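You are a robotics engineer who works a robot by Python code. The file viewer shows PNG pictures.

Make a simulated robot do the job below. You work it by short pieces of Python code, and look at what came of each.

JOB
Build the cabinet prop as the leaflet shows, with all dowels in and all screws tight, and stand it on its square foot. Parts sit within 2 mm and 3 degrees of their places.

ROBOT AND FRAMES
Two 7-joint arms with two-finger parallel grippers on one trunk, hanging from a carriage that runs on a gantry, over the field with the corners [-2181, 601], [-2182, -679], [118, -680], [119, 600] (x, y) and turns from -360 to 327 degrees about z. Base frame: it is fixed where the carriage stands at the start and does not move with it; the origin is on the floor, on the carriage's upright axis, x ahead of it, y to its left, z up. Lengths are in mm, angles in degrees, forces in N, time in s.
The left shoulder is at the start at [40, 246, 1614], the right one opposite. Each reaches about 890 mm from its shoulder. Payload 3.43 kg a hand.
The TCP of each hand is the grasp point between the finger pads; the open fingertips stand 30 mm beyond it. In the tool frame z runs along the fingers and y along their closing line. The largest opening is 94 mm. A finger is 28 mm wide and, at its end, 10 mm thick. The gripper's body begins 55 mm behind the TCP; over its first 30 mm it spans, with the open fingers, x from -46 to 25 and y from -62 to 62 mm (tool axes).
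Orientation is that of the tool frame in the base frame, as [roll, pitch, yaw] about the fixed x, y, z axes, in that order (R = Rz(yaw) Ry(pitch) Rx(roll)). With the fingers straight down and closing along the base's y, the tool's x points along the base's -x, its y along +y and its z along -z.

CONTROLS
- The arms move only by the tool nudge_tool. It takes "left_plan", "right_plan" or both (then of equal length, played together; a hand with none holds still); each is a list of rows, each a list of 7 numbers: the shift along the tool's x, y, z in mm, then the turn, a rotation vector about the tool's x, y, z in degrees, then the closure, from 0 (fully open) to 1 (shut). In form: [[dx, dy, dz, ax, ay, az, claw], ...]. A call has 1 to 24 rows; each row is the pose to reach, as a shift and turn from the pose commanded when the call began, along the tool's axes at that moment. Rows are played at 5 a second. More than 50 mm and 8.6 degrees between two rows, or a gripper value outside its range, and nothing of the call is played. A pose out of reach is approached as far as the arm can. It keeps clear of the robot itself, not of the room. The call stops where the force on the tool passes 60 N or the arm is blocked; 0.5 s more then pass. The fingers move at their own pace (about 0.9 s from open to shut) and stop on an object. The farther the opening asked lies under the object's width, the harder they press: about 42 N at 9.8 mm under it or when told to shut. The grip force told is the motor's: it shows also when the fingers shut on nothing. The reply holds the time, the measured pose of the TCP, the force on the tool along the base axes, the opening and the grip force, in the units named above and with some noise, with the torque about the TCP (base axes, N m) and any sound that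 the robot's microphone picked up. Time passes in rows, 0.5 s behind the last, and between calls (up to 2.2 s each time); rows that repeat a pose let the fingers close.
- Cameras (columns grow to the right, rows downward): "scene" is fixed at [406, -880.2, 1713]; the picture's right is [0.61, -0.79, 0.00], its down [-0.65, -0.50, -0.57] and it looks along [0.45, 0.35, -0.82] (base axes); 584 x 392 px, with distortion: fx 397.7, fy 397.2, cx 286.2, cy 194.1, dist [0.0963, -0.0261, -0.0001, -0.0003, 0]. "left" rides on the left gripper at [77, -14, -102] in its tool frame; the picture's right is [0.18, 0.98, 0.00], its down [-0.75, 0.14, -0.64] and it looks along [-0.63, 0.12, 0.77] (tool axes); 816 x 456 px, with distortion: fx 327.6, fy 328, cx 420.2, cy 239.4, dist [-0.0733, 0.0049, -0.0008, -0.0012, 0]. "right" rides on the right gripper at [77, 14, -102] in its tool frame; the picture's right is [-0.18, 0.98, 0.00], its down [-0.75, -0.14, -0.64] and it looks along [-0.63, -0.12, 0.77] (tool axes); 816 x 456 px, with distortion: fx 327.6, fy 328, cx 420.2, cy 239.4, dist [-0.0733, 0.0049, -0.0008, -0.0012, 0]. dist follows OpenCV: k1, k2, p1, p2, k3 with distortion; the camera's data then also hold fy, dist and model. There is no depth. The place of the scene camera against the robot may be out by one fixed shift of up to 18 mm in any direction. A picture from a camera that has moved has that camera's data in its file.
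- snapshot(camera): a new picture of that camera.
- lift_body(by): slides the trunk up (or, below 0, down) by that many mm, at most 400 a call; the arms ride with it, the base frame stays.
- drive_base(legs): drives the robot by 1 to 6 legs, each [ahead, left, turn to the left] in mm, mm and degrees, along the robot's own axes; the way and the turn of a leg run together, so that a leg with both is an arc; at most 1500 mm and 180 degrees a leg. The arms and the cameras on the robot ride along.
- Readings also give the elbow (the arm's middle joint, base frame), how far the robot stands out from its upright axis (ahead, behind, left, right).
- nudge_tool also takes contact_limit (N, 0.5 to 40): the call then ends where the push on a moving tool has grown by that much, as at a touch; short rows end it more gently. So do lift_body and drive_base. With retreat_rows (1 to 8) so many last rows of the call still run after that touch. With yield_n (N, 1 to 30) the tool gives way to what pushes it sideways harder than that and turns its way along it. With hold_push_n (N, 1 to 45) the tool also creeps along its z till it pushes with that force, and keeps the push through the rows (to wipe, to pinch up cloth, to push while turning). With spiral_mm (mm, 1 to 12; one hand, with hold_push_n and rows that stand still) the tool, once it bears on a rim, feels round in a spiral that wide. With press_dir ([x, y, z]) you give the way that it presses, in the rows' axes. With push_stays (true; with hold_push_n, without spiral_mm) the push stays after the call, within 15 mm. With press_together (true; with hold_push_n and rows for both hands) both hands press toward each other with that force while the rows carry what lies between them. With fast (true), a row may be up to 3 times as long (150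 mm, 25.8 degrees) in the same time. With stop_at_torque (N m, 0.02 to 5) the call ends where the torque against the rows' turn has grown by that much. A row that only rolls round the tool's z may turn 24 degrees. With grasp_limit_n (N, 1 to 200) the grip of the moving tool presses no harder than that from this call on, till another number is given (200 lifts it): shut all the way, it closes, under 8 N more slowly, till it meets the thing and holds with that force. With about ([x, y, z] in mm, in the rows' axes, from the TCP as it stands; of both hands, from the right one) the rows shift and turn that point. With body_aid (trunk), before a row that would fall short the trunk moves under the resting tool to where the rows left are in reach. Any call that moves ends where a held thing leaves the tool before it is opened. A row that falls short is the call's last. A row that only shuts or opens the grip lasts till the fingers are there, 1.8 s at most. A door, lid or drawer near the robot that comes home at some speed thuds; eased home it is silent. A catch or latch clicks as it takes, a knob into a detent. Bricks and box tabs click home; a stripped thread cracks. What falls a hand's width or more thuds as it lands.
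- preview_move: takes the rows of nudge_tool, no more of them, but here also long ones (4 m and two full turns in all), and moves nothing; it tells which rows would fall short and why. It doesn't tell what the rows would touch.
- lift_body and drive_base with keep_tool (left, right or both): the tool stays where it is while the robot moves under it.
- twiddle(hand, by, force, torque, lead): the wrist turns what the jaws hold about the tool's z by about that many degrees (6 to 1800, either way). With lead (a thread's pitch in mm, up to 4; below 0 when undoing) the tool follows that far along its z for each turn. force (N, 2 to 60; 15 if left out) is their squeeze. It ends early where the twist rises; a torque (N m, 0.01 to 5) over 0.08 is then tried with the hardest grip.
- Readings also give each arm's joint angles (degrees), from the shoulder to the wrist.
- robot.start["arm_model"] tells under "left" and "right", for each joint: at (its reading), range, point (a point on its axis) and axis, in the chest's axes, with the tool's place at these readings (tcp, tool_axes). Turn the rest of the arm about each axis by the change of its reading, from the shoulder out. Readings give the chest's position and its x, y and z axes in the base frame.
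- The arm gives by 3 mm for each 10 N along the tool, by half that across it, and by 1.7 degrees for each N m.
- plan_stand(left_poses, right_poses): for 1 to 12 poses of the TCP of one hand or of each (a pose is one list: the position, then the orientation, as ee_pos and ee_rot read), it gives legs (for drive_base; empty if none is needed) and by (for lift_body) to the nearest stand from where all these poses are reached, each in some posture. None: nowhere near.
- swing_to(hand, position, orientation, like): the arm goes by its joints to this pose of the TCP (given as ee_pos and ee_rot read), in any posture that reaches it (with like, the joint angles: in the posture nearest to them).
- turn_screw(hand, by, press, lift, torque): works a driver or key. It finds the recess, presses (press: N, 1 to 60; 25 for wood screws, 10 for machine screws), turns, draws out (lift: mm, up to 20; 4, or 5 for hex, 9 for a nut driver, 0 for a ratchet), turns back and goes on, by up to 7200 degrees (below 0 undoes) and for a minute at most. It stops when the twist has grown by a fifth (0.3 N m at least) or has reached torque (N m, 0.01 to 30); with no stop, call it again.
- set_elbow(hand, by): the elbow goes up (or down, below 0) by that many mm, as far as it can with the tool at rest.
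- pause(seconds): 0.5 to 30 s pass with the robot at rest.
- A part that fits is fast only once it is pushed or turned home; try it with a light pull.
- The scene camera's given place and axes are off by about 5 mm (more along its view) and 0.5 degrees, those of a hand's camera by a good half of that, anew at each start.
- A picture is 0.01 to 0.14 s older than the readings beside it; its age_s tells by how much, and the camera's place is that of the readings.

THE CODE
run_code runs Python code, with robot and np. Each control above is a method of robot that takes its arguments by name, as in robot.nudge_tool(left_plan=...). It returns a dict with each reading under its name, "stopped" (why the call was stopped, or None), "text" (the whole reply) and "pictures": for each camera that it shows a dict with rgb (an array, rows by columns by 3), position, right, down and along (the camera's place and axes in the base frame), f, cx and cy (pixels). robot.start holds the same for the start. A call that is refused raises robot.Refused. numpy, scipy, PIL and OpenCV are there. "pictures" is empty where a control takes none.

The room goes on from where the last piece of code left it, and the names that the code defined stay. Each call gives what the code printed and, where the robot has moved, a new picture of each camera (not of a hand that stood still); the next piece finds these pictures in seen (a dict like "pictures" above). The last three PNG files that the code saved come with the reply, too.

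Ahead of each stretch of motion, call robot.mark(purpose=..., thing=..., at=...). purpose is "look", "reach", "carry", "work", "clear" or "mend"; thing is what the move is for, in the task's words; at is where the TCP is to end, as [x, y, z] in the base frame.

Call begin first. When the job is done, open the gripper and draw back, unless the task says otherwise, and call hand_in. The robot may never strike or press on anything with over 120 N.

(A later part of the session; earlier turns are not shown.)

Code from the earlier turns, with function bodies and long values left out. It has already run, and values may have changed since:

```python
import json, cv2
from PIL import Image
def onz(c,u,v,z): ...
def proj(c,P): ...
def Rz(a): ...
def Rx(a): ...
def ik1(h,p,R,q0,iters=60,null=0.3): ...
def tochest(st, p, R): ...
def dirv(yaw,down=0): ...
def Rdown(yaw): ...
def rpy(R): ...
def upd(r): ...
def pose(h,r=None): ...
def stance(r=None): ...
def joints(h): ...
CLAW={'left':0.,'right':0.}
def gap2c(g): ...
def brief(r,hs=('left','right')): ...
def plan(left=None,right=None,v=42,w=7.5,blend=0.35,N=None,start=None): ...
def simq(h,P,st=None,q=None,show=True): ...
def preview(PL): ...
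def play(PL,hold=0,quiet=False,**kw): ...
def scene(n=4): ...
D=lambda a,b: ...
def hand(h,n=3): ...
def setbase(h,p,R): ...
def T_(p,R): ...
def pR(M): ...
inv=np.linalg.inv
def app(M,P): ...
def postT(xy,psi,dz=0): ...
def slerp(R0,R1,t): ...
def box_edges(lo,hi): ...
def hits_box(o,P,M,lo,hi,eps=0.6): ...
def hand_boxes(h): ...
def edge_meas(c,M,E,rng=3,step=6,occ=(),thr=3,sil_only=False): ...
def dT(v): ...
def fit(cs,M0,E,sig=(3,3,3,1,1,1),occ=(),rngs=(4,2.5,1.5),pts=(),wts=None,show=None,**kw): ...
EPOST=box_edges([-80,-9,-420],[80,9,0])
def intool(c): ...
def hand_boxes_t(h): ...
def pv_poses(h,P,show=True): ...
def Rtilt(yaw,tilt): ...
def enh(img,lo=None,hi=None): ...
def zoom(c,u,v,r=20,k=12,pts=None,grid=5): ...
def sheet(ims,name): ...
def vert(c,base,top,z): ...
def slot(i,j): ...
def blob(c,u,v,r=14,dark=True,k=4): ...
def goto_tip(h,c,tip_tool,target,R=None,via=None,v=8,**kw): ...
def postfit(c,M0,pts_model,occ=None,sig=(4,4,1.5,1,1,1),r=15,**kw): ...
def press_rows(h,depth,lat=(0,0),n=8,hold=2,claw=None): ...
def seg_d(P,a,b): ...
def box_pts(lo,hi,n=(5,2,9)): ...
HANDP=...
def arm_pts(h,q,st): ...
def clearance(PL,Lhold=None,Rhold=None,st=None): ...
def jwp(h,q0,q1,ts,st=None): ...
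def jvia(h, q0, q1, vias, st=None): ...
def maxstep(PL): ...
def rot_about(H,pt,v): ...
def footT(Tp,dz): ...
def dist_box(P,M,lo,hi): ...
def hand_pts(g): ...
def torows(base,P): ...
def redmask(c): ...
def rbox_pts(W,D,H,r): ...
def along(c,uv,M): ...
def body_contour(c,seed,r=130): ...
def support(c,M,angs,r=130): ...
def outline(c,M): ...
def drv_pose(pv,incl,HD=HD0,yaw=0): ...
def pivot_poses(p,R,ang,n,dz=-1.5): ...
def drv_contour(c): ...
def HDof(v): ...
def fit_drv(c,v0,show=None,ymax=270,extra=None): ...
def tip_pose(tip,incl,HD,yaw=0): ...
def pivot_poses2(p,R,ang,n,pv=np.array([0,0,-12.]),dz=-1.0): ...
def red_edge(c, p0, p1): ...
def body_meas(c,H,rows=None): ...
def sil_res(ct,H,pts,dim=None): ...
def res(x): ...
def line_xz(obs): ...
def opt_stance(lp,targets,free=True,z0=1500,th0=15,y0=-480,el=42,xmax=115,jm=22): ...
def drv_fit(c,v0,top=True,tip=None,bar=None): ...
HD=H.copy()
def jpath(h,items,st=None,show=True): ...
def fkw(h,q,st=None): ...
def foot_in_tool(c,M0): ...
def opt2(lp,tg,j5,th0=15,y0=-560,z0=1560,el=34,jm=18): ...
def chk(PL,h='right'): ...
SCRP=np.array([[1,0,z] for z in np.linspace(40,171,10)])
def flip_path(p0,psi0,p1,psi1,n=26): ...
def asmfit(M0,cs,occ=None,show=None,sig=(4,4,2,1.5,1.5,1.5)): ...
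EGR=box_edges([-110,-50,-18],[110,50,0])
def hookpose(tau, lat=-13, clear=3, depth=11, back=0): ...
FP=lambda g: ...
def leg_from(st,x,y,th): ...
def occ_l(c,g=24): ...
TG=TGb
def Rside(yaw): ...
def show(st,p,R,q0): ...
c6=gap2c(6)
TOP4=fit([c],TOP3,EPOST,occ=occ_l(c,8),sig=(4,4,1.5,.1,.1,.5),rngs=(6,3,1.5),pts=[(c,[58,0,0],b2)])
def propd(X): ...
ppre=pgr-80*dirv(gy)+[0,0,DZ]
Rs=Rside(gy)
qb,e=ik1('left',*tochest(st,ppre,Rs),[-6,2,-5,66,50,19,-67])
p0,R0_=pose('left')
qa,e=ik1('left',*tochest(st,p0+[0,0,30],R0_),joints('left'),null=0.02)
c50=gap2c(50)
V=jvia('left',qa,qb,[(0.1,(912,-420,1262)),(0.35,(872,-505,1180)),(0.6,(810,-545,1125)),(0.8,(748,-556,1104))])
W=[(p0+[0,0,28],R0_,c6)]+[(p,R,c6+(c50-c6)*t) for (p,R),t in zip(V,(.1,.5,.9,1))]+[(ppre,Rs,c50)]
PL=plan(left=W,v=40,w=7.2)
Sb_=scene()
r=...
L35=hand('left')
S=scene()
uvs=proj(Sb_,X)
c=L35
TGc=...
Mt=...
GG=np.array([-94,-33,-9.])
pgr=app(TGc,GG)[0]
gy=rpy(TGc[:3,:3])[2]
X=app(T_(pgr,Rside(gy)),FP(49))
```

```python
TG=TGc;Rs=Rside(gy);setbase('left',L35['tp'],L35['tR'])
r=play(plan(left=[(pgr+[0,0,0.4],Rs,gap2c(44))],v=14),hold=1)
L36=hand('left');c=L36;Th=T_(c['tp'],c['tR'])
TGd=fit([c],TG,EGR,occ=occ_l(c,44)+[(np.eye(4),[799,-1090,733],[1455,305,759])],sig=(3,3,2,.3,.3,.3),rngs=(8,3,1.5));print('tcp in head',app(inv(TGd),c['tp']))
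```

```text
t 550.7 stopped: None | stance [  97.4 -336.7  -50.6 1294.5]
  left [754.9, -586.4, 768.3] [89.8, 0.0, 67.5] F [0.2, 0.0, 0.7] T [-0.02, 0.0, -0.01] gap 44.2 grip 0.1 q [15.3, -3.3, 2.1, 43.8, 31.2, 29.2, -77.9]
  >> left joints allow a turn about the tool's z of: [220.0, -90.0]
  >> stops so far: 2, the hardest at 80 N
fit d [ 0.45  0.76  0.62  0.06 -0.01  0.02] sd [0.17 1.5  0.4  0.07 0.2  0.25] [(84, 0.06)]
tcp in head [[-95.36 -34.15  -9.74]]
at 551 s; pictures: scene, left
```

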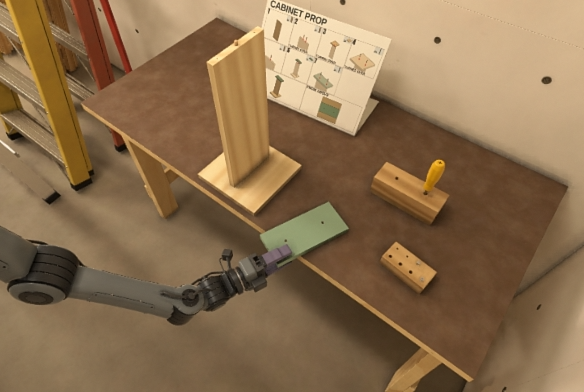

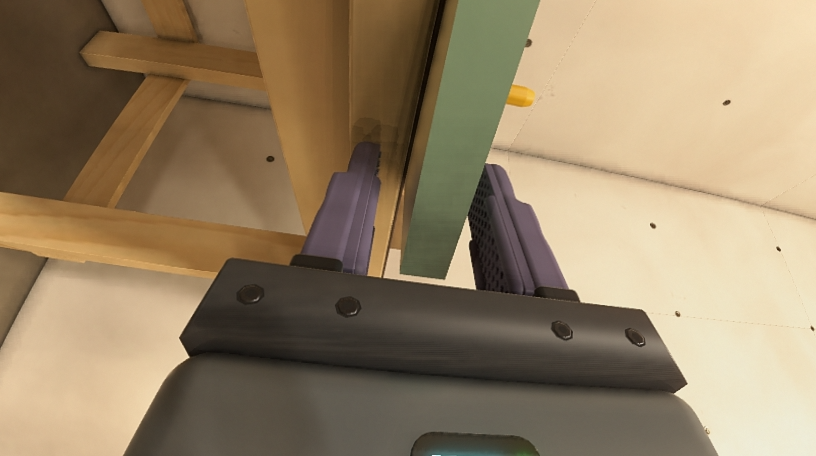

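```python
setbase('left',L36['tp'],L36['tR']);p0,R0_=pose('left');pg=p0+2*dirv(gy)+[0,0,0.9]
r=play({'left':[(pg,R0_,CLAW['left'])]+[(pg,R0_,1.)]*5})
robot.mark(purpose='carry',thing='green head onto the post',at=[831,-369,1207])
r=upd(robot.lift_body(by=326));brief(r,('left',))
L37=hand('left');c=L37;Th=T_(c['tp'],c['tR']);S=scene()
HG=inv(T_(pg,R0_))@TGd
TGe=fit([c,S],Th@HG,EGR,occ=occ_l(c,22)+hand_boxes('left'),sig=(3,3,3,2,2,2),rngs=(6,3,1.5),show='a.png');print(TGe[:3,3],rpy(TGe[:3,:3]));HG=inv(Th)@TGe;print(HG)
```

```text
t 552.9 stopped: None | stance [  97.3 -336.8  -50.6 1294.5]
  left [756.9, -584.6, 769.8] [89.9, 0.0, 67.5] F [-1.3, 0.3, 0.1] T [0.01, -0.02, -0.04] gap 21.9 grip 42.2 q [15.5, -3.2, 2.1, 43.7, 31.1, 29.0, -77.9]
  >> left joints allow a turn about the tool's z of: [220.0, -90.0]
  >> stops so far: 2, the hardest at 80 N
t 557.6 stopped: None | stance [  97.3 -336.3  -50.6 1617.4]
  left [758.0, -585.6, 1095.2] [90.1, 0.2, 67.5] F [0.2, 0.1, -1.7] T [0.03, 0.25, 0.02] gap 21.9 grip 42.1 q [14.8, -3.0, 1.6, 45.5, 31.0, 27.6, -78.0]
  >> stops so far: 2, the hardest at 80 N
fit d [-0.2  -1.86  0.06 -0.07  0.03 -0.03] sd [0.16 0.19 0.05 0.07 0.03 0.15] [(82, 0.06), (62, 0.07)]
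[ 856.78 -591.51 1103.34] [ -0.11   0.39 -22.66]
[[-0.    1.   -0.   32.07]
 [-0.01  0.    1.    8.51]
 [ 1.    0.    0.01 93.27]
 [ 0.    0.    0.    1.  ]]
at 558 s; pictures: scene, right, left, a.png
```

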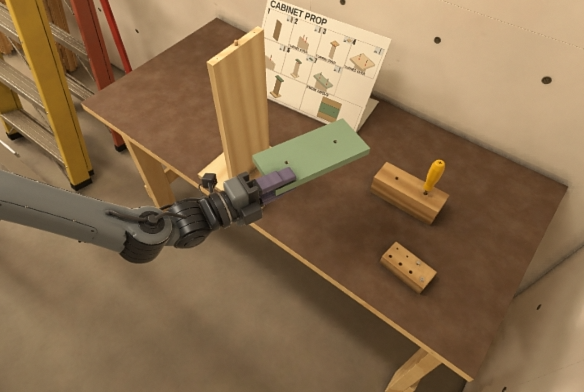

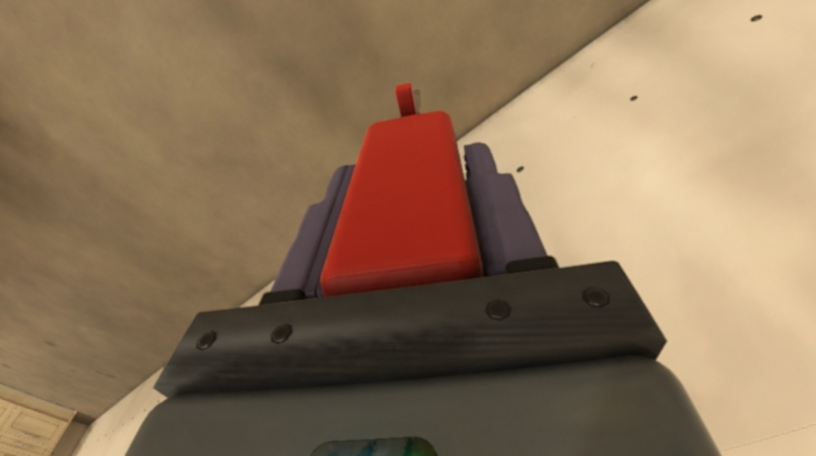

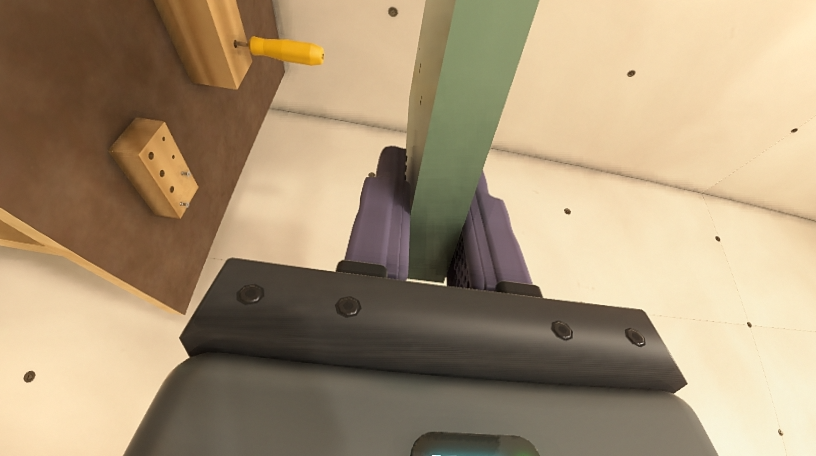

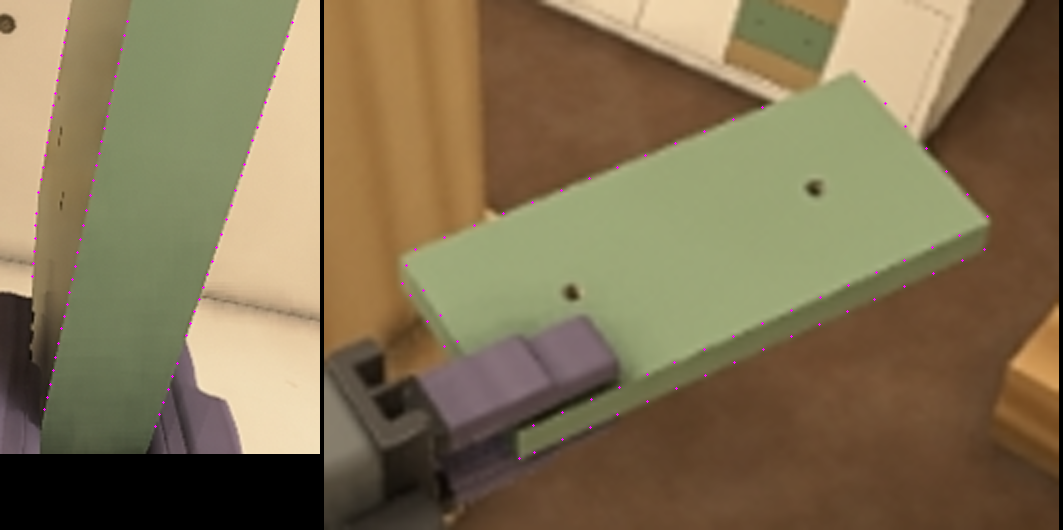

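```python
uv=proj(L37,app(TGe,[[-58,0,-18],[0,0,-18],[58,0,-18],[-4,0,-18],[4,0,-18]]));print(uv)
sheet([zoom(L37,420,80,40,7,uv[:3]+[8,0])],'a.png')
ETOP=T_([925.6,-335.6,1197.5],Rz(-0.3))
def headT(dz): return ETOP@T_([0,0,18+dz],np.eye(3))
ph,Rh=pR(headT(19)@inv(HG));print(ph,rpy(Rh))
setbase('left',L37['tp'],L37['tR']);p0,R0_=pose('left')
W=[(np.array([790,-520,1215.]),Rside(-16)),(ph+[-6,-70,8],Rside(-4)),(ph,Rh)]
PL=plan(left=W,v=30,w=5);maxstep(PL);preview(PL);simq('left',PL['left'])
GRP=box_pts([-110,-50,-18],[110,50,0],(23,11,2))
print([(int(propd(app(T_(p,R)@HG,GRP))),int(propd(app(T_(p,R),np.vstack([FP(22),HANDP[24:]]))))) for p,R,c in PL['left']])
```

```text
[[420.03 102.41]
 [419.3   69.4 ]
 [418.87  49.98]
 [419.34  71.12]
 [419.27  67.74]]
[ 832.29 -367.43 1225.53] [89.7   0.06 89.84]
{'left': (np.float64(29.5), np.float64(3.8), 12)}
preview: every row is in reach
left rows 12 err 0.0 min margins [ 61.  21. 141.  46.  40.  90.  90.] end q [ -5.   9.   6.  87.  44.  -2. -79.]
[(169, 173), (158, 165), (143, 154), (128, 143), (110, 132), (88, 120), (62, 109), (38, 97), (17, 68), (11, 38), (8, 15), (7, 7)]
at 558 s; pictures: scene, a.png
```

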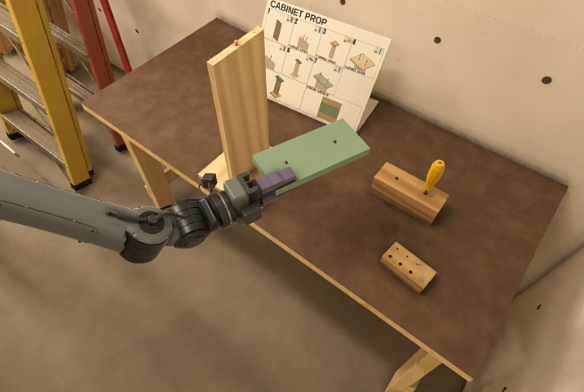

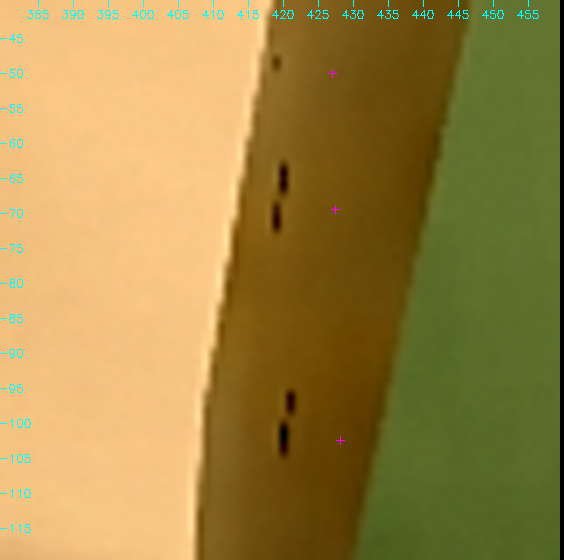

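```python
HG[0,3]+=1.0
ph,Rh=pR(headT(21)@inv(HG))
PL=plan(left=[(np.array([790,-520,1218.]),Rside(-16)),(ph+[-6,-70,8],Rside(-4)),(ph+[0,-2,0],Rh)],v=28,w=5)
r=play(PL,hold=1)
L38=hand('left');S=scene()
Image.fromarray(cv2.resize(np.asarray(S['rgb']).astype(np.uint8)[0:130,140:330],None,fx=5,fy=5,interpolation=cv2.INTER_CUBIC)).save('a.png')
```

```text
t 560.7 stopped: None | stance [  98.  -335.9  -50.6 1620.9]
  left [831.1, -371.0, 1227.9] [89.7, 0.0, 89.5] F [0.0, 0.5, -1.7] T [-0.07, 0.26, -0.01] gap 21.9 grip 41.7 q [-4.0, 5.0, 11.1, 88.2, 39.2, 0.4, -82.8]
  >> left joints allow a turn about the tool's z of: [110.0, -100.0]
  >> stops so far: 2, the hardest at 80 N
at 561 s; pictures: scene, left, a.png
```

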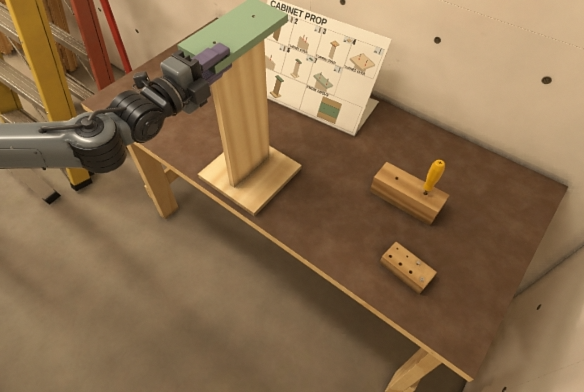

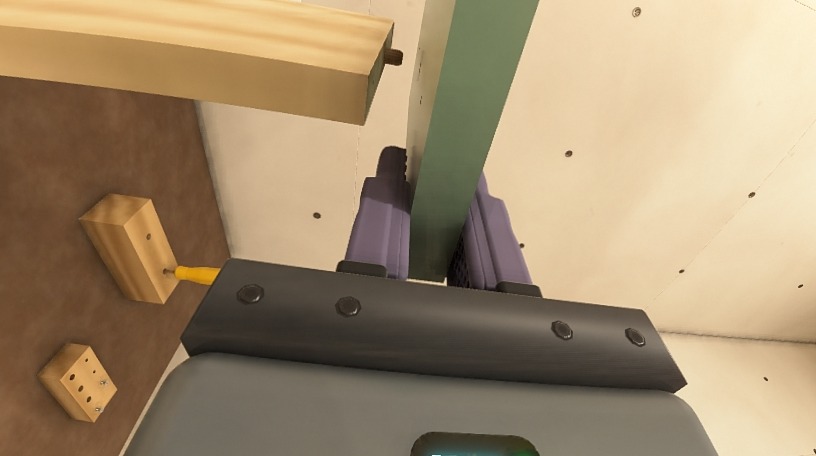

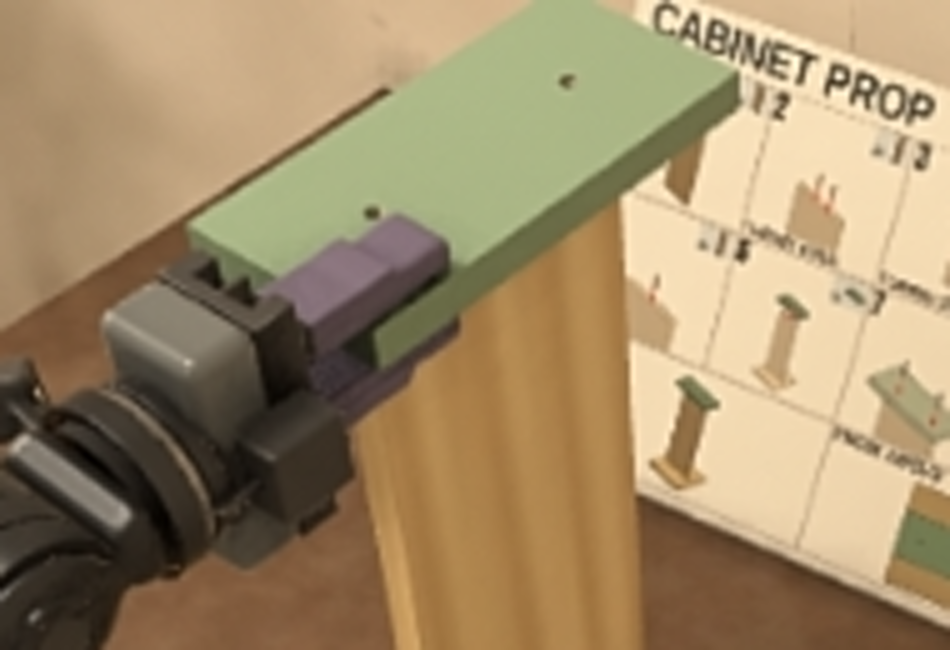

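```python
def relfit(c,S,ETOP0,HG0,show=True):
    Th=T_(c['tp'],c['tR']);Gw=Th@HG0;oc=occ_l(c,22)
    og=[(Gw,[-110,-50,-18],[110,50,0])]
    Pl=fit([c],ETOP0,EPOST,occ=oc+og,sig=(4,4,2,.15,.15,.3),rngs=(6,3,1.5),show='b.png' if show else None)
    Gl=fit([c],Gw,EGR,occ=oc+[(Pl,[-80,-9,-420],[80,9,0]),(Pl,[-5,-5,0],[5,5,11])],sig=(1.5,1.5,1.5,.5,.5,.5),rngs=(4,2.5,1.5))
    Ps=fit([S],ETOP0,list(EPOST)+box_edges([-110,-110,-438],[110,110,-420]),occ=hand_boxes('left')+og+[(ETOP0,[-108,-108,-437],[108,108,-422]),(ETOP0,[-78,-7,-418],[78,7,-2])],sig=(4,4,.2,.05,.05,1),rngs=(4,2.5,1.5))
    Gs=fit([S],Gw,EGR,occ=hand_boxes('left'),sig=(4,4,.3,.1,.1,1),rngs=(4,2.5,1.5),show='a.png' if show else None)
    for nm,P_,G_ in (('left',Pl,Gl),('scene',Ps,Gs)):
        D=inv(P_)@G_;print(nm,'post',P_[:3,3],rpy(P_[:3,:3]),'hole rel',app(D,[0,0,-18])[0],rpy(D[:3,:3]))
    return Pl,Gl,Ps,Gs
Pl,Gl,Ps,Gs=relfit(L38,S,ETOP,HG)
c=L38;uv=proj(c,np.vstack([app(Pl,[[0,0,0],[0,0,10],[0,4,5],[0,-4,5]]),app(Gl,[[0,0,-18],[-58,0,-18],[58,0,-18]])]));print(uv)
sheet([zoom(c,405,70,42,8,uv)],'c.png')
```

```text
fit d [ 3.11 -1.29  1.2  -0.06  0.02 -0.26] sd [0.28 0.12 0.07 0.04 0.05 0.06] [(112, 0.08)]
fit d [ 0.15  0.19 -0.01  0.01  0.02 -0.04] sd [0.2  1.22 0.06 0.09 0.03 0.35] [(82, 0.04)]
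fit d [ 0.75 -0.81  0.02  0.   -0.01  0.09] sd [0.41 0.43 0.2  0.05 0.05 0.16] [(87, 0.12)]
fit d [ 0.54 -0.84 -0.01 -0.02 -0.02  0.03] sd [0.72 0.39 0.29 0.09 0.09 0.2 ] [(46, 0.08)]
left post [ 928.71 -336.9  1198.7 ] [-0.06  0.02 -0.56] hole rel [-3.93 -1.28 20.4 ] [ 0.2  -0.08 -0.12]
scene post [ 926.35 -336.41 1197.52] [ 0.   -0.01 -0.21] hole rel [-1.17 -2.76 21.58] [ 0.1 -0.1 -0.4]
[[383.57  55.86]
 [401.56  59.36]
 [393.59  49.8 ]
 [391.61  65.23]
 [419.69  67.07]
 [420.61  99.29]
 [419.14  48.15]]
at 561 s; pictures: b.png, a.png, c.png
```

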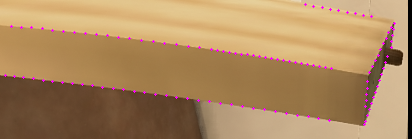

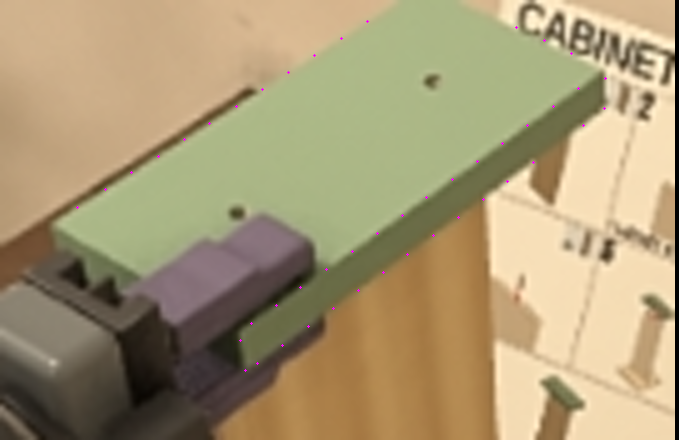

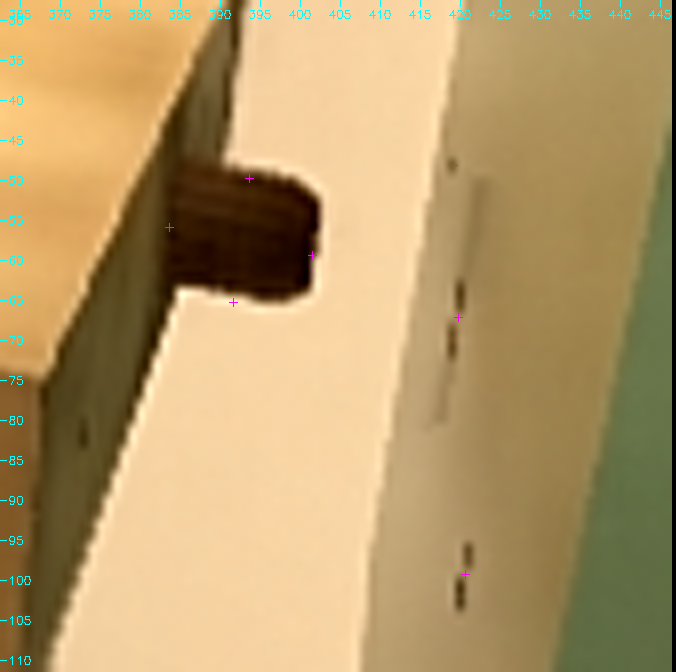

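```python
Th=T_(L38['tp'],L38['tR']);HG=inv(Th)@Gl
G0=Th@HG;Gt=T_(G0[:3,3]+[1.3,2.6,-8.2],Rz(rpy(G0[:3,:3])[2]+0.25));ph,Rh=pR(Gt@inv(HG));print(ph-L38['tp'],rpy(Rh))
setbase('left',L38['tp'],L38['tR'])
r=play(plan(left=[(ph,Rh)],v=4),hold=1)
L39=hand('left');S=scene()
Pl,Gl,Ps,Gs=relfit(L39,S,ETOP,HG,show=False)
c=L39;uv=proj(c,np.vstack([app(Pl,[[0,0,0],[0,0,10],[0,4,5],[0,-4,5]]),app(Gl,[[0,0,-18],[-58,0,-18],[58,0,-18]])]));print(uv)
sheet([zoom(c,410,70,35,10,uv)],'c.png')
```

```text
[ 1.43  2.17 -8.01] [89.68  0.07 89.75]
t 562.3 stopped: None | stance [  98.  -335.8  -50.6 1620.9]
  left [832.1, -369.3, 1219.7] [89.9, 0.3, 90.0] F [-0.1, 0.7, -2.5] T [-0.14, 0.2, 0.01] gap 21.9 grip 42.2 q [-3.4, 4.8, 11.4, 86.4, 39.3, 1.4, -81.8]
  >> left joints allow a turn about the tool's z of: [120.0, -100.0]
  >> stops so far: 2, the hardest at 80 N
fit d [ 2.72 -0.68  1.48 -0.02  0.08  0.01] sd [0.28 0.1  0.07 0.04 0.06 0.05] [(117, 0.1)]
fit d [ 0.    0.17 -0.02  0.01  0.01 -0.05] sd [0.2  1.23 0.06 0.09 0.03 0.35] [(79, 0.05)]
fit d [ 0.76 -0.82  0.02  0.   -0.01  0.08] sd [0.41 0.43 0.2  0.05 0.05 0.17] [(85, 0.13)]
fit d [-0.14 -1.01 -0.    0.01 -0.    0.15] sd [0.67 0.39 0.29 0.09 0.09 0.2 ] [(48, 0.09)]
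left post [ 928.32 -336.29 1198.98] [-0.02  0.08 -0.29] hole rel [-2.26  0.87 11.52] [-0.19  0.09  0.05]
scene post [ 926.35 -336.42 1197.52] [ 0.   -0.01 -0.22] hole rel [-0.43 -0.15 13.01] [-0.22  0.16  0.18]
[[398.89  63.26]
 [416.7   66.92]
 [409.06  57.4 ]
 [406.61  72.6 ]
 [419.72  66.74]
 [420.69  98.75]
 [419.14  47.96]]
at 562 s; pictures: scene, left, c.png
```

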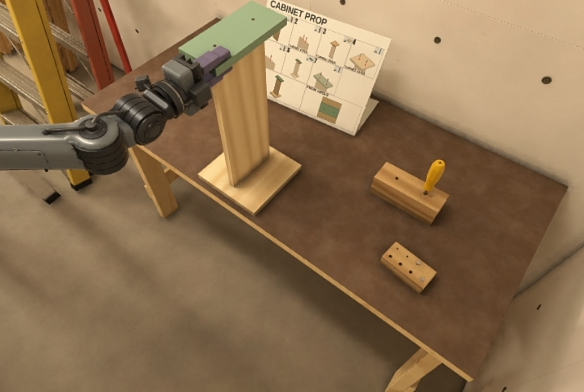

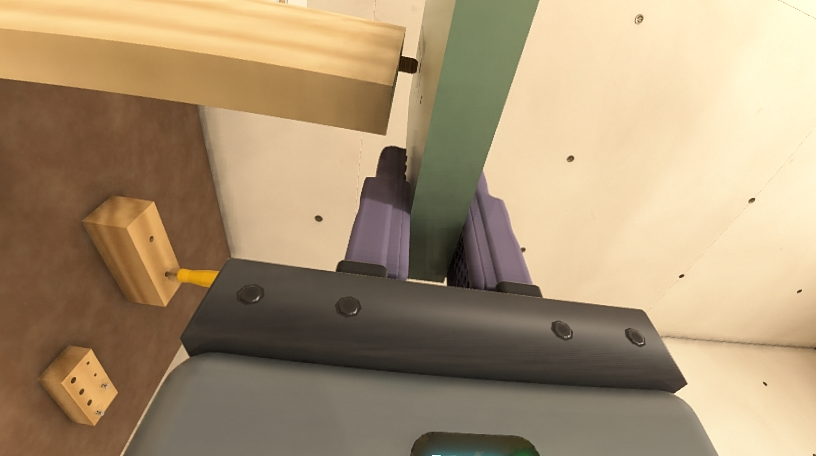

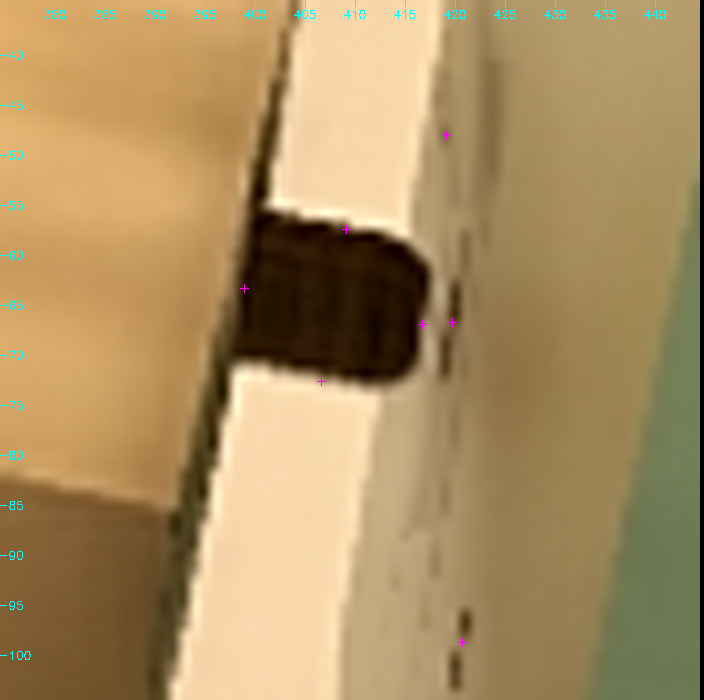

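```python
setbase('left',L39['tp'],L39['tR']);p0,R0_=pose('left')
robot.mark(purpose='work',thing='green head onto the dowel',at=[832.6,-369.3,1208])
P=[(p0+[0.6,0,-d],R0_,1.) for d in np.arange(1,15.1,1.)]
r=play({'left':P},contact_limit=6)
L40=hand('left');S=scene();HG=inv(T_(L39['tp'],L39['tR']))@Gl
Pl,Gl,Ps,Gs=relfit(L40,S,ETOP,HG,show=False)
c=L40;uv=proj(c,np.vstack([app(Pl,[[0,0,0],[0,0,10]]),app(Gl,[[0,0,-18]])]))
sheet([zoom(c,410,85,65,6,uv,grid=10)],'c.png')
```

```text
t 565.2 stopped: stopped in row 12 (left hand): the force on the tool changed by as much as was asked; the commanded pose now lies on the row's line, as far along as the tool got | stance [  98.1 -335.8  -50.6 1620.9]
  left [832.6, -369.5, 1212.2] [89.3, -0.1, 90.0] F [-0.1, -0.3, -0.1] T [0.05, 0.22, -0.05] gap 21.9 grip 41.9 q [-3.0, 4.8, 11.3, 84.5, 39.4, 3.2, -81.2]
  >> left joints allow a turn about the tool's z of: [120.0, -100.0]
  >> stops so far: 2, the hardest at 80 N
  >> stopped in row 12 (left hand): the force on the tool changed by as much as was asked; the commanded pose now lies on the row's line, as far along as the tool got
fit d [ 3.21 -1.15  0.87  0.03  0.01 -0.01] sd [0.28 0.09 0.1  0.04 0.07 0.04] [(112, 0.08)]
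fit d [-0.01 -0.55 -0.01  0.06  0.01 -0.18] sd [0.21 1.45 0.07 0.1  0.04 0.39] [(71, 0.04)]
fit d [ 0.74 -0.8   0.02  0.   -0.    0.05] sd [0.42 0.43 0.2  0.05 0.05 0.17] [(83, 0.14)]
fit d [ 0.24  0.13  0.01  0.01 -0.01  0.16] sd [0.66 0.39 0.29 0.09 0.09 0.21] [(44, 0.05)]
left post [ 928.81 -336.77 1198.37] [ 0.03  0.01 -0.31] hole rel [-1.8   0.34  5.06] [ 0.18 -0.37 -0.2 ]
scene post [ 926.34 -336.4  1197.52] [ 0.   -0.01 -0.25] hole rel [0.94 0.65 5.94] [ 0.16 -0.37  0.08]
at 565 s; pictures: scene, left, c.png
```

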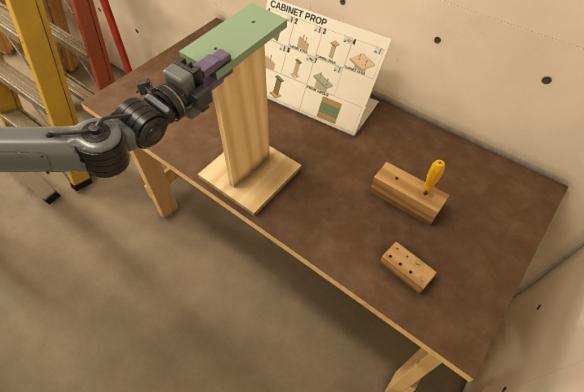

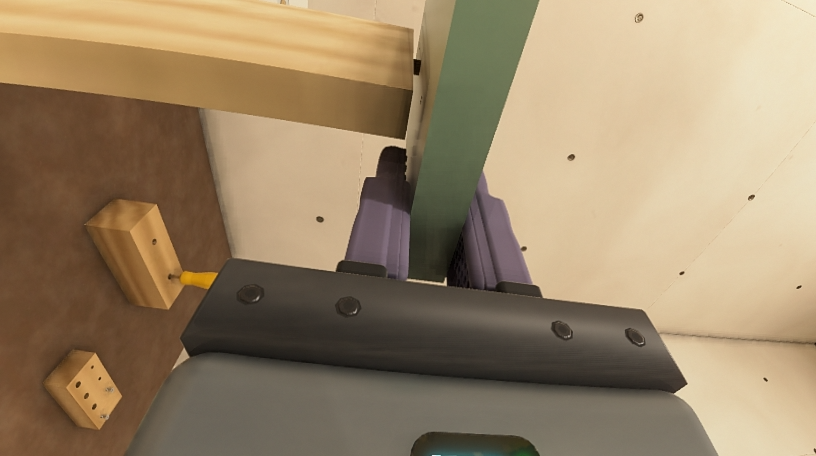

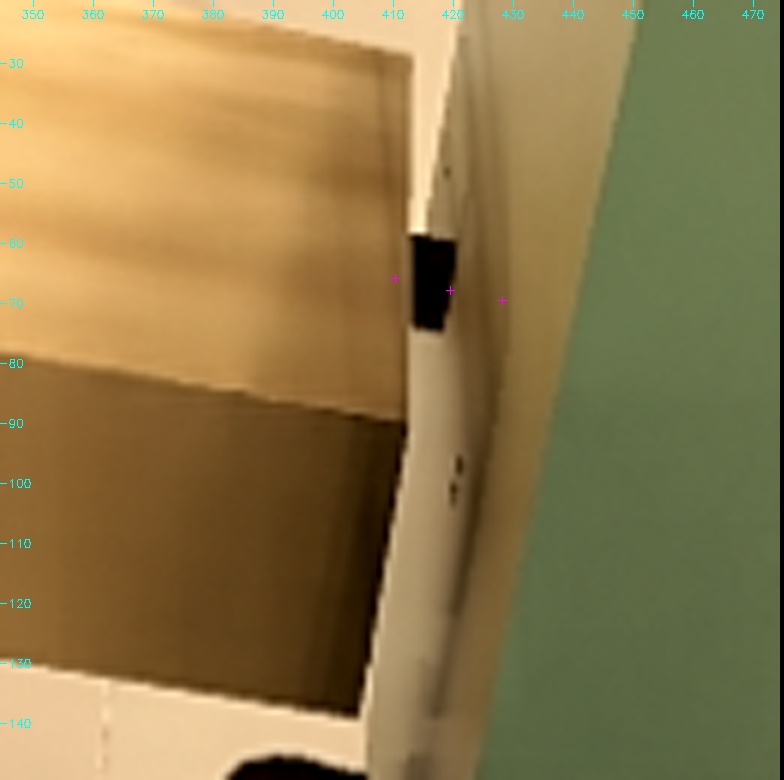

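```python
ETOP=T_([926.2,-336.2,1197.5],Rz(-0.3));PROP=T_([926.2,-336.2,777.5],Rz(-0.3)@Rx(180))
def alld(X,dz=5): return min(propd(X),dist_box(X,headT(dz),[-110,-50,-18],[110,50,0]))
st=stance();setbase('left',L40['tp'],L40['tR']);p0,R0_=pose('left');c44=gap2c(44)
pv_=np.array([925.5,-336.2,1256.]);Rv=Rdown(180)
qb,e=ik1('left',*tochest(st,pv_,Rv),[47,35,31,35,-60,-93,-107],null=0.05)
pb=p0+[-62,-6,0];qa,e2=ik1('left',*tochest(st,pb,R0_),joints('left'),null=0.05);print(qa.round(),qb.round(),e,e2)
V=jvia('left',qa,qb,[(0.15,(762,-378,1250)),(0.4,(810,-368,1285)),(0.65,(875,-352,1290)),(0.88,(918,-339,1278))])
for p,R in V: print(p.round(),R[:,2].round(2))
CL=CLAW['left'];CLAW['left']=c44
W=[(pb,R0_,c44)]+[(p,R,cc) for (p,R),cc in zip(V,(c44,0.8,0.97,0.97))]+[(pv_,Rv,0.97)]
P=[(p0,R0_,0.7),(p0,R0_,c44),(p0,R0_,c44),(p0,R0_,c44)]+plan(left=W,v=30,w=7.6)['left'];CLAW['left']=CL
PL={'left':P};maxstep(PL);preview(PL);simq('left',P)
print([int(alld(app(T_(p,R),np.vstack([FP(94*(1-c)),HANDP[24:]])))) for p,R,c in P])
```

```text
[-10.   1.   6.  92.  45.   4. -83.] [  48.   35.   33.   35.  -63.  -95. -113.] 0.00012542992786159022 9.550274794401712e-08
[ 762. -378. 1250.] [ 0.97 -0.22 -0.11]
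[ 810. -368. 1285.] [ 0.83 -0.41 -0.38]
[ 875. -352. 1290.] [ 0.74 -0.19 -0.65]
[ 918. -339. 1278.] [ 0.47  0.   -0.88]
{'left': (np.float64(28.3), np.float64(7.2), 27)}
preview: every row is in reach
left rows 27 err 0.0 min margins [ 42.  25. 109.  31.  17.  18.  55.] end q [  46.   34.   35.   38.  -60.  -96. -116.]
[4, 8, 8, 8, 11, 12, 12, 18, 19, 14, 14, 15, 18, 23, 28, 32, 33, 34, 34, 31, 27, 23, 18, 13, 9, 6, 5]
at 565 s; pictures: scene
```

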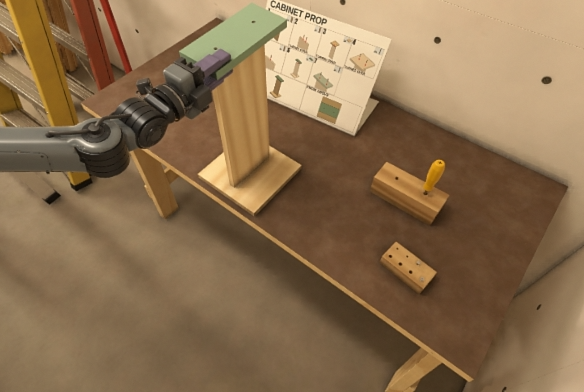

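```python
P=P[3:];PL={'left':P};print(len(P))
robot.mark(purpose='reach',thing='middle of the green head (to press it home)',at=[float(x) for x in pv_])
r=play(PL)
L41=hand('left');S=scene();c=L41
def headfit(c,S,dz,G0=None,show='a.png',h='left',g_=3):
    G0=headT(dz) if G0 is None else G0
    oc=occ_l(c,g_) if h=='left' else hand_boxes('right')+[(T_(c['tp'],c['tR'])@HD,[-34,-24,-125],[24,24,0])]
    Gl=fit([c],G0,EGR,occ=oc,sig=(4,4,1.5,1,1,3),rngs=(6,3,1.5),show=show)
    Gs=fit([S],G0,EGR,occ=hand_boxes(h),sig=(4,4,.5,.3,.3,3),rngs=(4,2.5,1.5))
    print('hand',Gl[:3,3],rpy(Gl[:3,:3]),'scene',Gs[:3,3],rpy(Gs[:3,:3]));return Gl,Gs
Gl,Gs=headfit(L41,S,5);print('middle in tool',app(inv(T_(c['tp'],c['tR']))@Gl,[0,0,0]))
```

```text
24
t 570.9 stopped: None | stance [  98.1 -335.8  -50.6 1621. ]
  left [925.6, -333.9, 1255.0] [-179.9, 0.7, -0.1] F [0.8, 0.4, 0.0] T [-0.02, 0.04, 0.0] gap 3.4 grip 0.0 q [51.4, 38.9, 25.9, 28.1, -68.3, -89.2, -106.9]
  >> left joints allow a turn about the tool's z of: [70.0, -130.0]
  >> stops so far: 2, the hardest at 80 N
fit d [ 0.    1.11  0.71 -0.08  0.08  0.11] sd [4.   0.28 0.32 0.98 0.14 0.06] [(68, 0.07)]
fit d [1.96 1.23 0.16 0.12 0.02 0.28] sd [0.54 0.55 0.47 0.22 0.16 0.23] [(61, 0.06)]
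hand [ 926.21 -335.09 1221.21] [-0.08  0.08 -0.19] scene [ 928.16 -334.98 1220.66] [ 0.12  0.02 -0.02]
middle in tool [[ 0.95  0.66 33.74]]
at 571 s; pictures: scene, left, a.png
```

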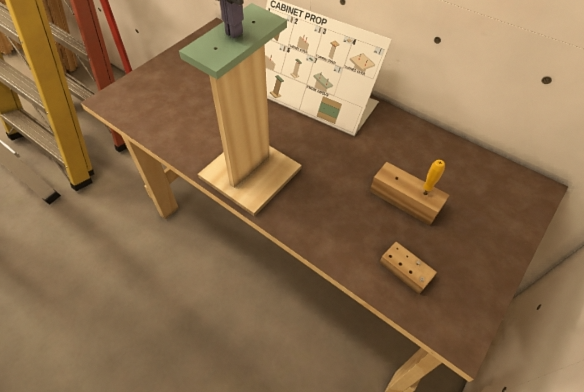

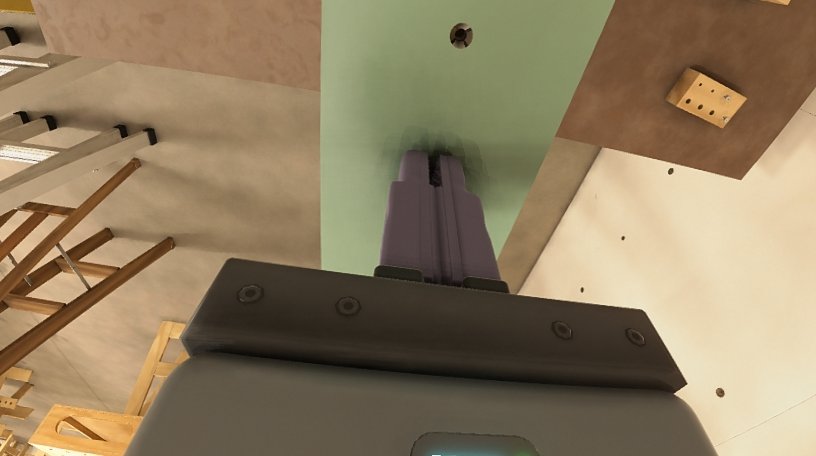

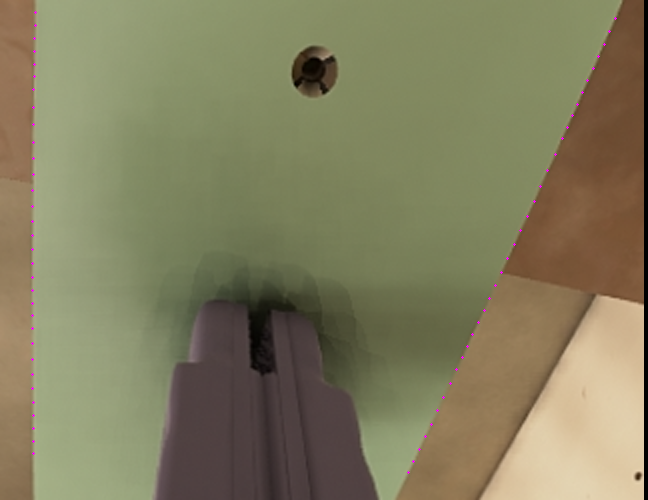

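```python
setbase('left',L41['tp'],L41['tR']);p0,R0_=pose('left')
robot.mark(purpose='work',thing='green head (press it home)',at=[926,-335,1246])
rows=press_rows('left',0,lat=(-7,-0.7),n=4,hold=6,claw=0.97)
r1=upd(robot.nudge_tool(left_plan=rows,hold_push_n=36))
up=[[*map(float,R0_.T@np.array([dx,0,dz])),0,0,0,0.97] for dx,dz in ((6,18),(7,34),(7,46),(7,52))]
r=upd(robot.nudge_tool(left_plan=up));brief(r1,('left',));print([l for l in r1['text'].split('\n') if 'left_mean' in l or 'heard' in l]);brief(r,('left',))
L42=hand('left');S=scene();setbase('left',L42['tp'],L42['tR'])
Gl,Gs=headfit(L42,S,0)
b,d=blob(L42,*proj(L42,app(Gl,[58,0,0]))[0],16);print(onz(L42,*b,Gl[2,3]))
sheet([zoom(L42,*b,18,12),zoom(S,235,50,45,6,grid=10)],'b.png')
```

```text
t 573.1 stopped: None | stance [  99.  -336.7  -50.6 1618.2]
  left [925.4, -335.1, 1247.5] [180.0, 0.1, -0.1] F [-7.8, 3.0, 34.5] T [0.1, 0.17, -0.07] gap 3.4 grip 0.0 q [49.5, 38.6, 25.5, 29.4, -68.6, -87.5, -106.0]
  >> left joints allow a turn about the tool's z of: [70.0, -360.0]
  >> stops so far: 2, the hardest at 80 N
['left_mean force: [-7.7, 2.91, 35.84]']
t 574.9 stopped: None | stance [  97.8 -336.   -50.6 1618.7]
  left [923.6, -336.3, 1281.5] [179.9, 0.6, -0.1] F [0.0, 0.2, 0.4] T [-0.02, -0.04, 0.0] gap 3.4 grip 0.0 q [54.5, 39.2, 28.4, 27.2, -75.2, -93.8, -101.2]
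  >> left joints allow a turn about the tool's z of: [80.0, -100.0]
  >> stops so far: 2, the hardest at 80 N
fit d [ 0.01 -0.07  1.4  -0.19  0.04  0.15] sd [4.   0.23 0.32 0.98 0.2  0.06] [(62, 0.05)]
fit d [1.76 1.08 0.09 0.14 0.07 0.35] sd [0.53 0.54 0.47 0.21 0.15 0.22] [(63, 0.06)]
hand [ 926.21 -336.27 1216.9 ] [-0.19  0.04 -0.15] scene [ 927.96 -335.13 1215.59] [0.14 0.07 0.05]
[ 983.87 -335.85 1216.9 ]
at 575 s; pictures: scene, left, a.png, b.png
```

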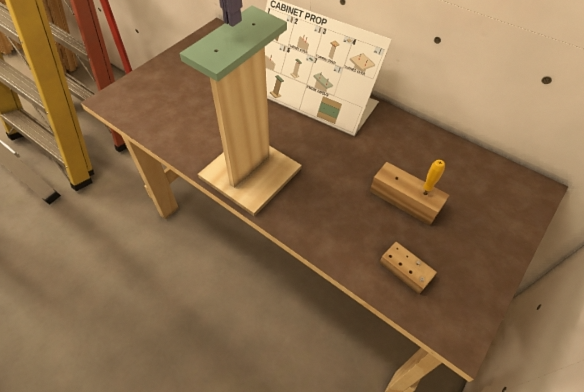

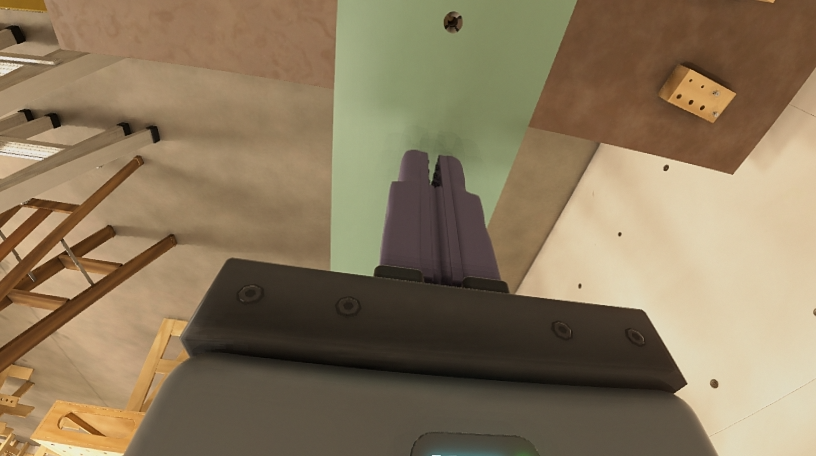

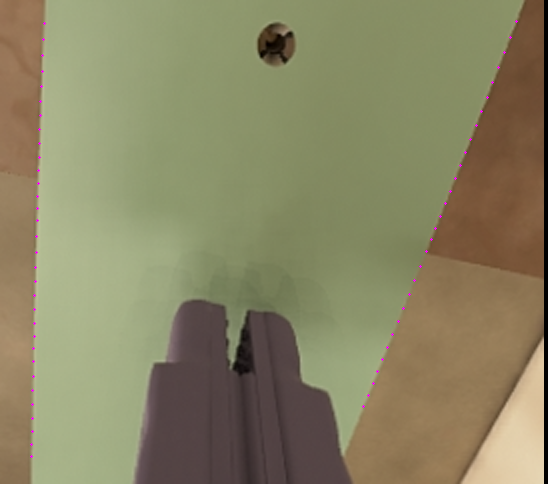

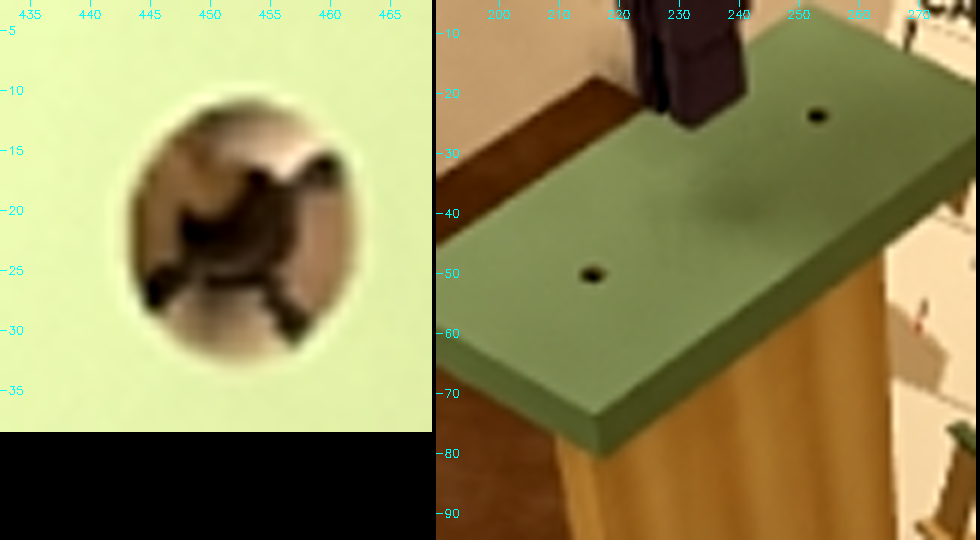

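```python
setbase('left',L42['tp'],L42['tR']);Rv=L42['tR']
r=play(plan(left=[(np.array([925.5,-336.0,1251.]),Rdown(180))],v=12))
p0,R0_=pose('left')
rows=press_rows('left',0,lat=(-11,0.5),n=4,hold=14,claw=0.97)
r1=upd(robot.nudge_tool(left_plan=rows,hold_push_n=45))
up=[[*map(float,R0_.T@np.array([dx,0,dz])),0,0,0,0.97] for dx,dz in ((9,23),(11,38),(11,48),(11,52))]
r=upd(robot.nudge_tool(left_plan=up));brief(r1,('left',));print([l for l in r1['text'].split('\n') if 'left_mean' in l or 'heard' in l]);brief(r,('left',))
L43=hand('left');S=scene();setbase('left',L43['tp'],L43['tR'])
Gl,Gs=headfit(L43,S,0,show=None)
```

```text
t 576.2 stopped: None | stance [  97.8 -336.   -50.6 1618.7]
  left [924.9, -335.5, 1249.8] [179.9, 0.0, -0.1] F [-0.1, 0.1, 0.3] T [-0.02, 0.0, -0.01] gap 3.4 grip 0.1 q [50.7, 39.3, 24.1, 28.3, -68.2, -86.8, -106.3]
  >> left joints allow a turn about the tool's z of: [70.0, -360.0]
  >> stops so far: 2, the hardest at 80 N
t 580.0 stopped: None | stance [  99.9 -335.8  -50.6 1619.5]
  left [924.1, -334.2, 1247.6] [179.6, -0.4, 0.1] F [-1.3, 1.6, 45.1] T [0.05, 0.53, -0.02] gap 3.4 grip 0.0 q [49.2, 38.9, 24.8, 29.5, -70.3, -86.2, -104.0]
  >> left joints allow a turn about the tool's z of: [80.0, -360.0]
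  >> stops so far: 2, the hardest at 80 N
['left_mean force: [-1.15, 0.8, 44.71]']
t 581.2 stopped: None | stance [  97.1 -335.9  -50.6 1620.7]
  left [926.1, -334.4, 1275.5] [179.9, -0.1, 0.0] F [-0.5, 0.3, -0.2] T [-0.02, -0.02, -0.02] gap 3.4 grip 0.0 q [53.9, 39.7, 26.0, 27.4, -74.6, -90.9, -101.1]
  >> left joints allow a turn about the tool's z of: [80.0, -110.0]
  >> stops so far: 2, the hardest at 80 N
fit d [-0.    1.67  0.5  -0.04  0.06  0.19] sd [4.   0.23 0.33 0.98 0.19 0.06] [(63, 0.07)]
fit d [1.76 1.06 0.08 0.12 0.08 0.32] sd [0.53 0.54 0.47 0.21 0.15 0.22] [(63, 0.06)]
hand [ 926.21 -334.53 1216.  ] [-0.04  0.06 -0.11] scene [ 927.97 -335.15 1215.58] [0.12 0.08 0.02]
at 581 s; pictures: scene, left
```

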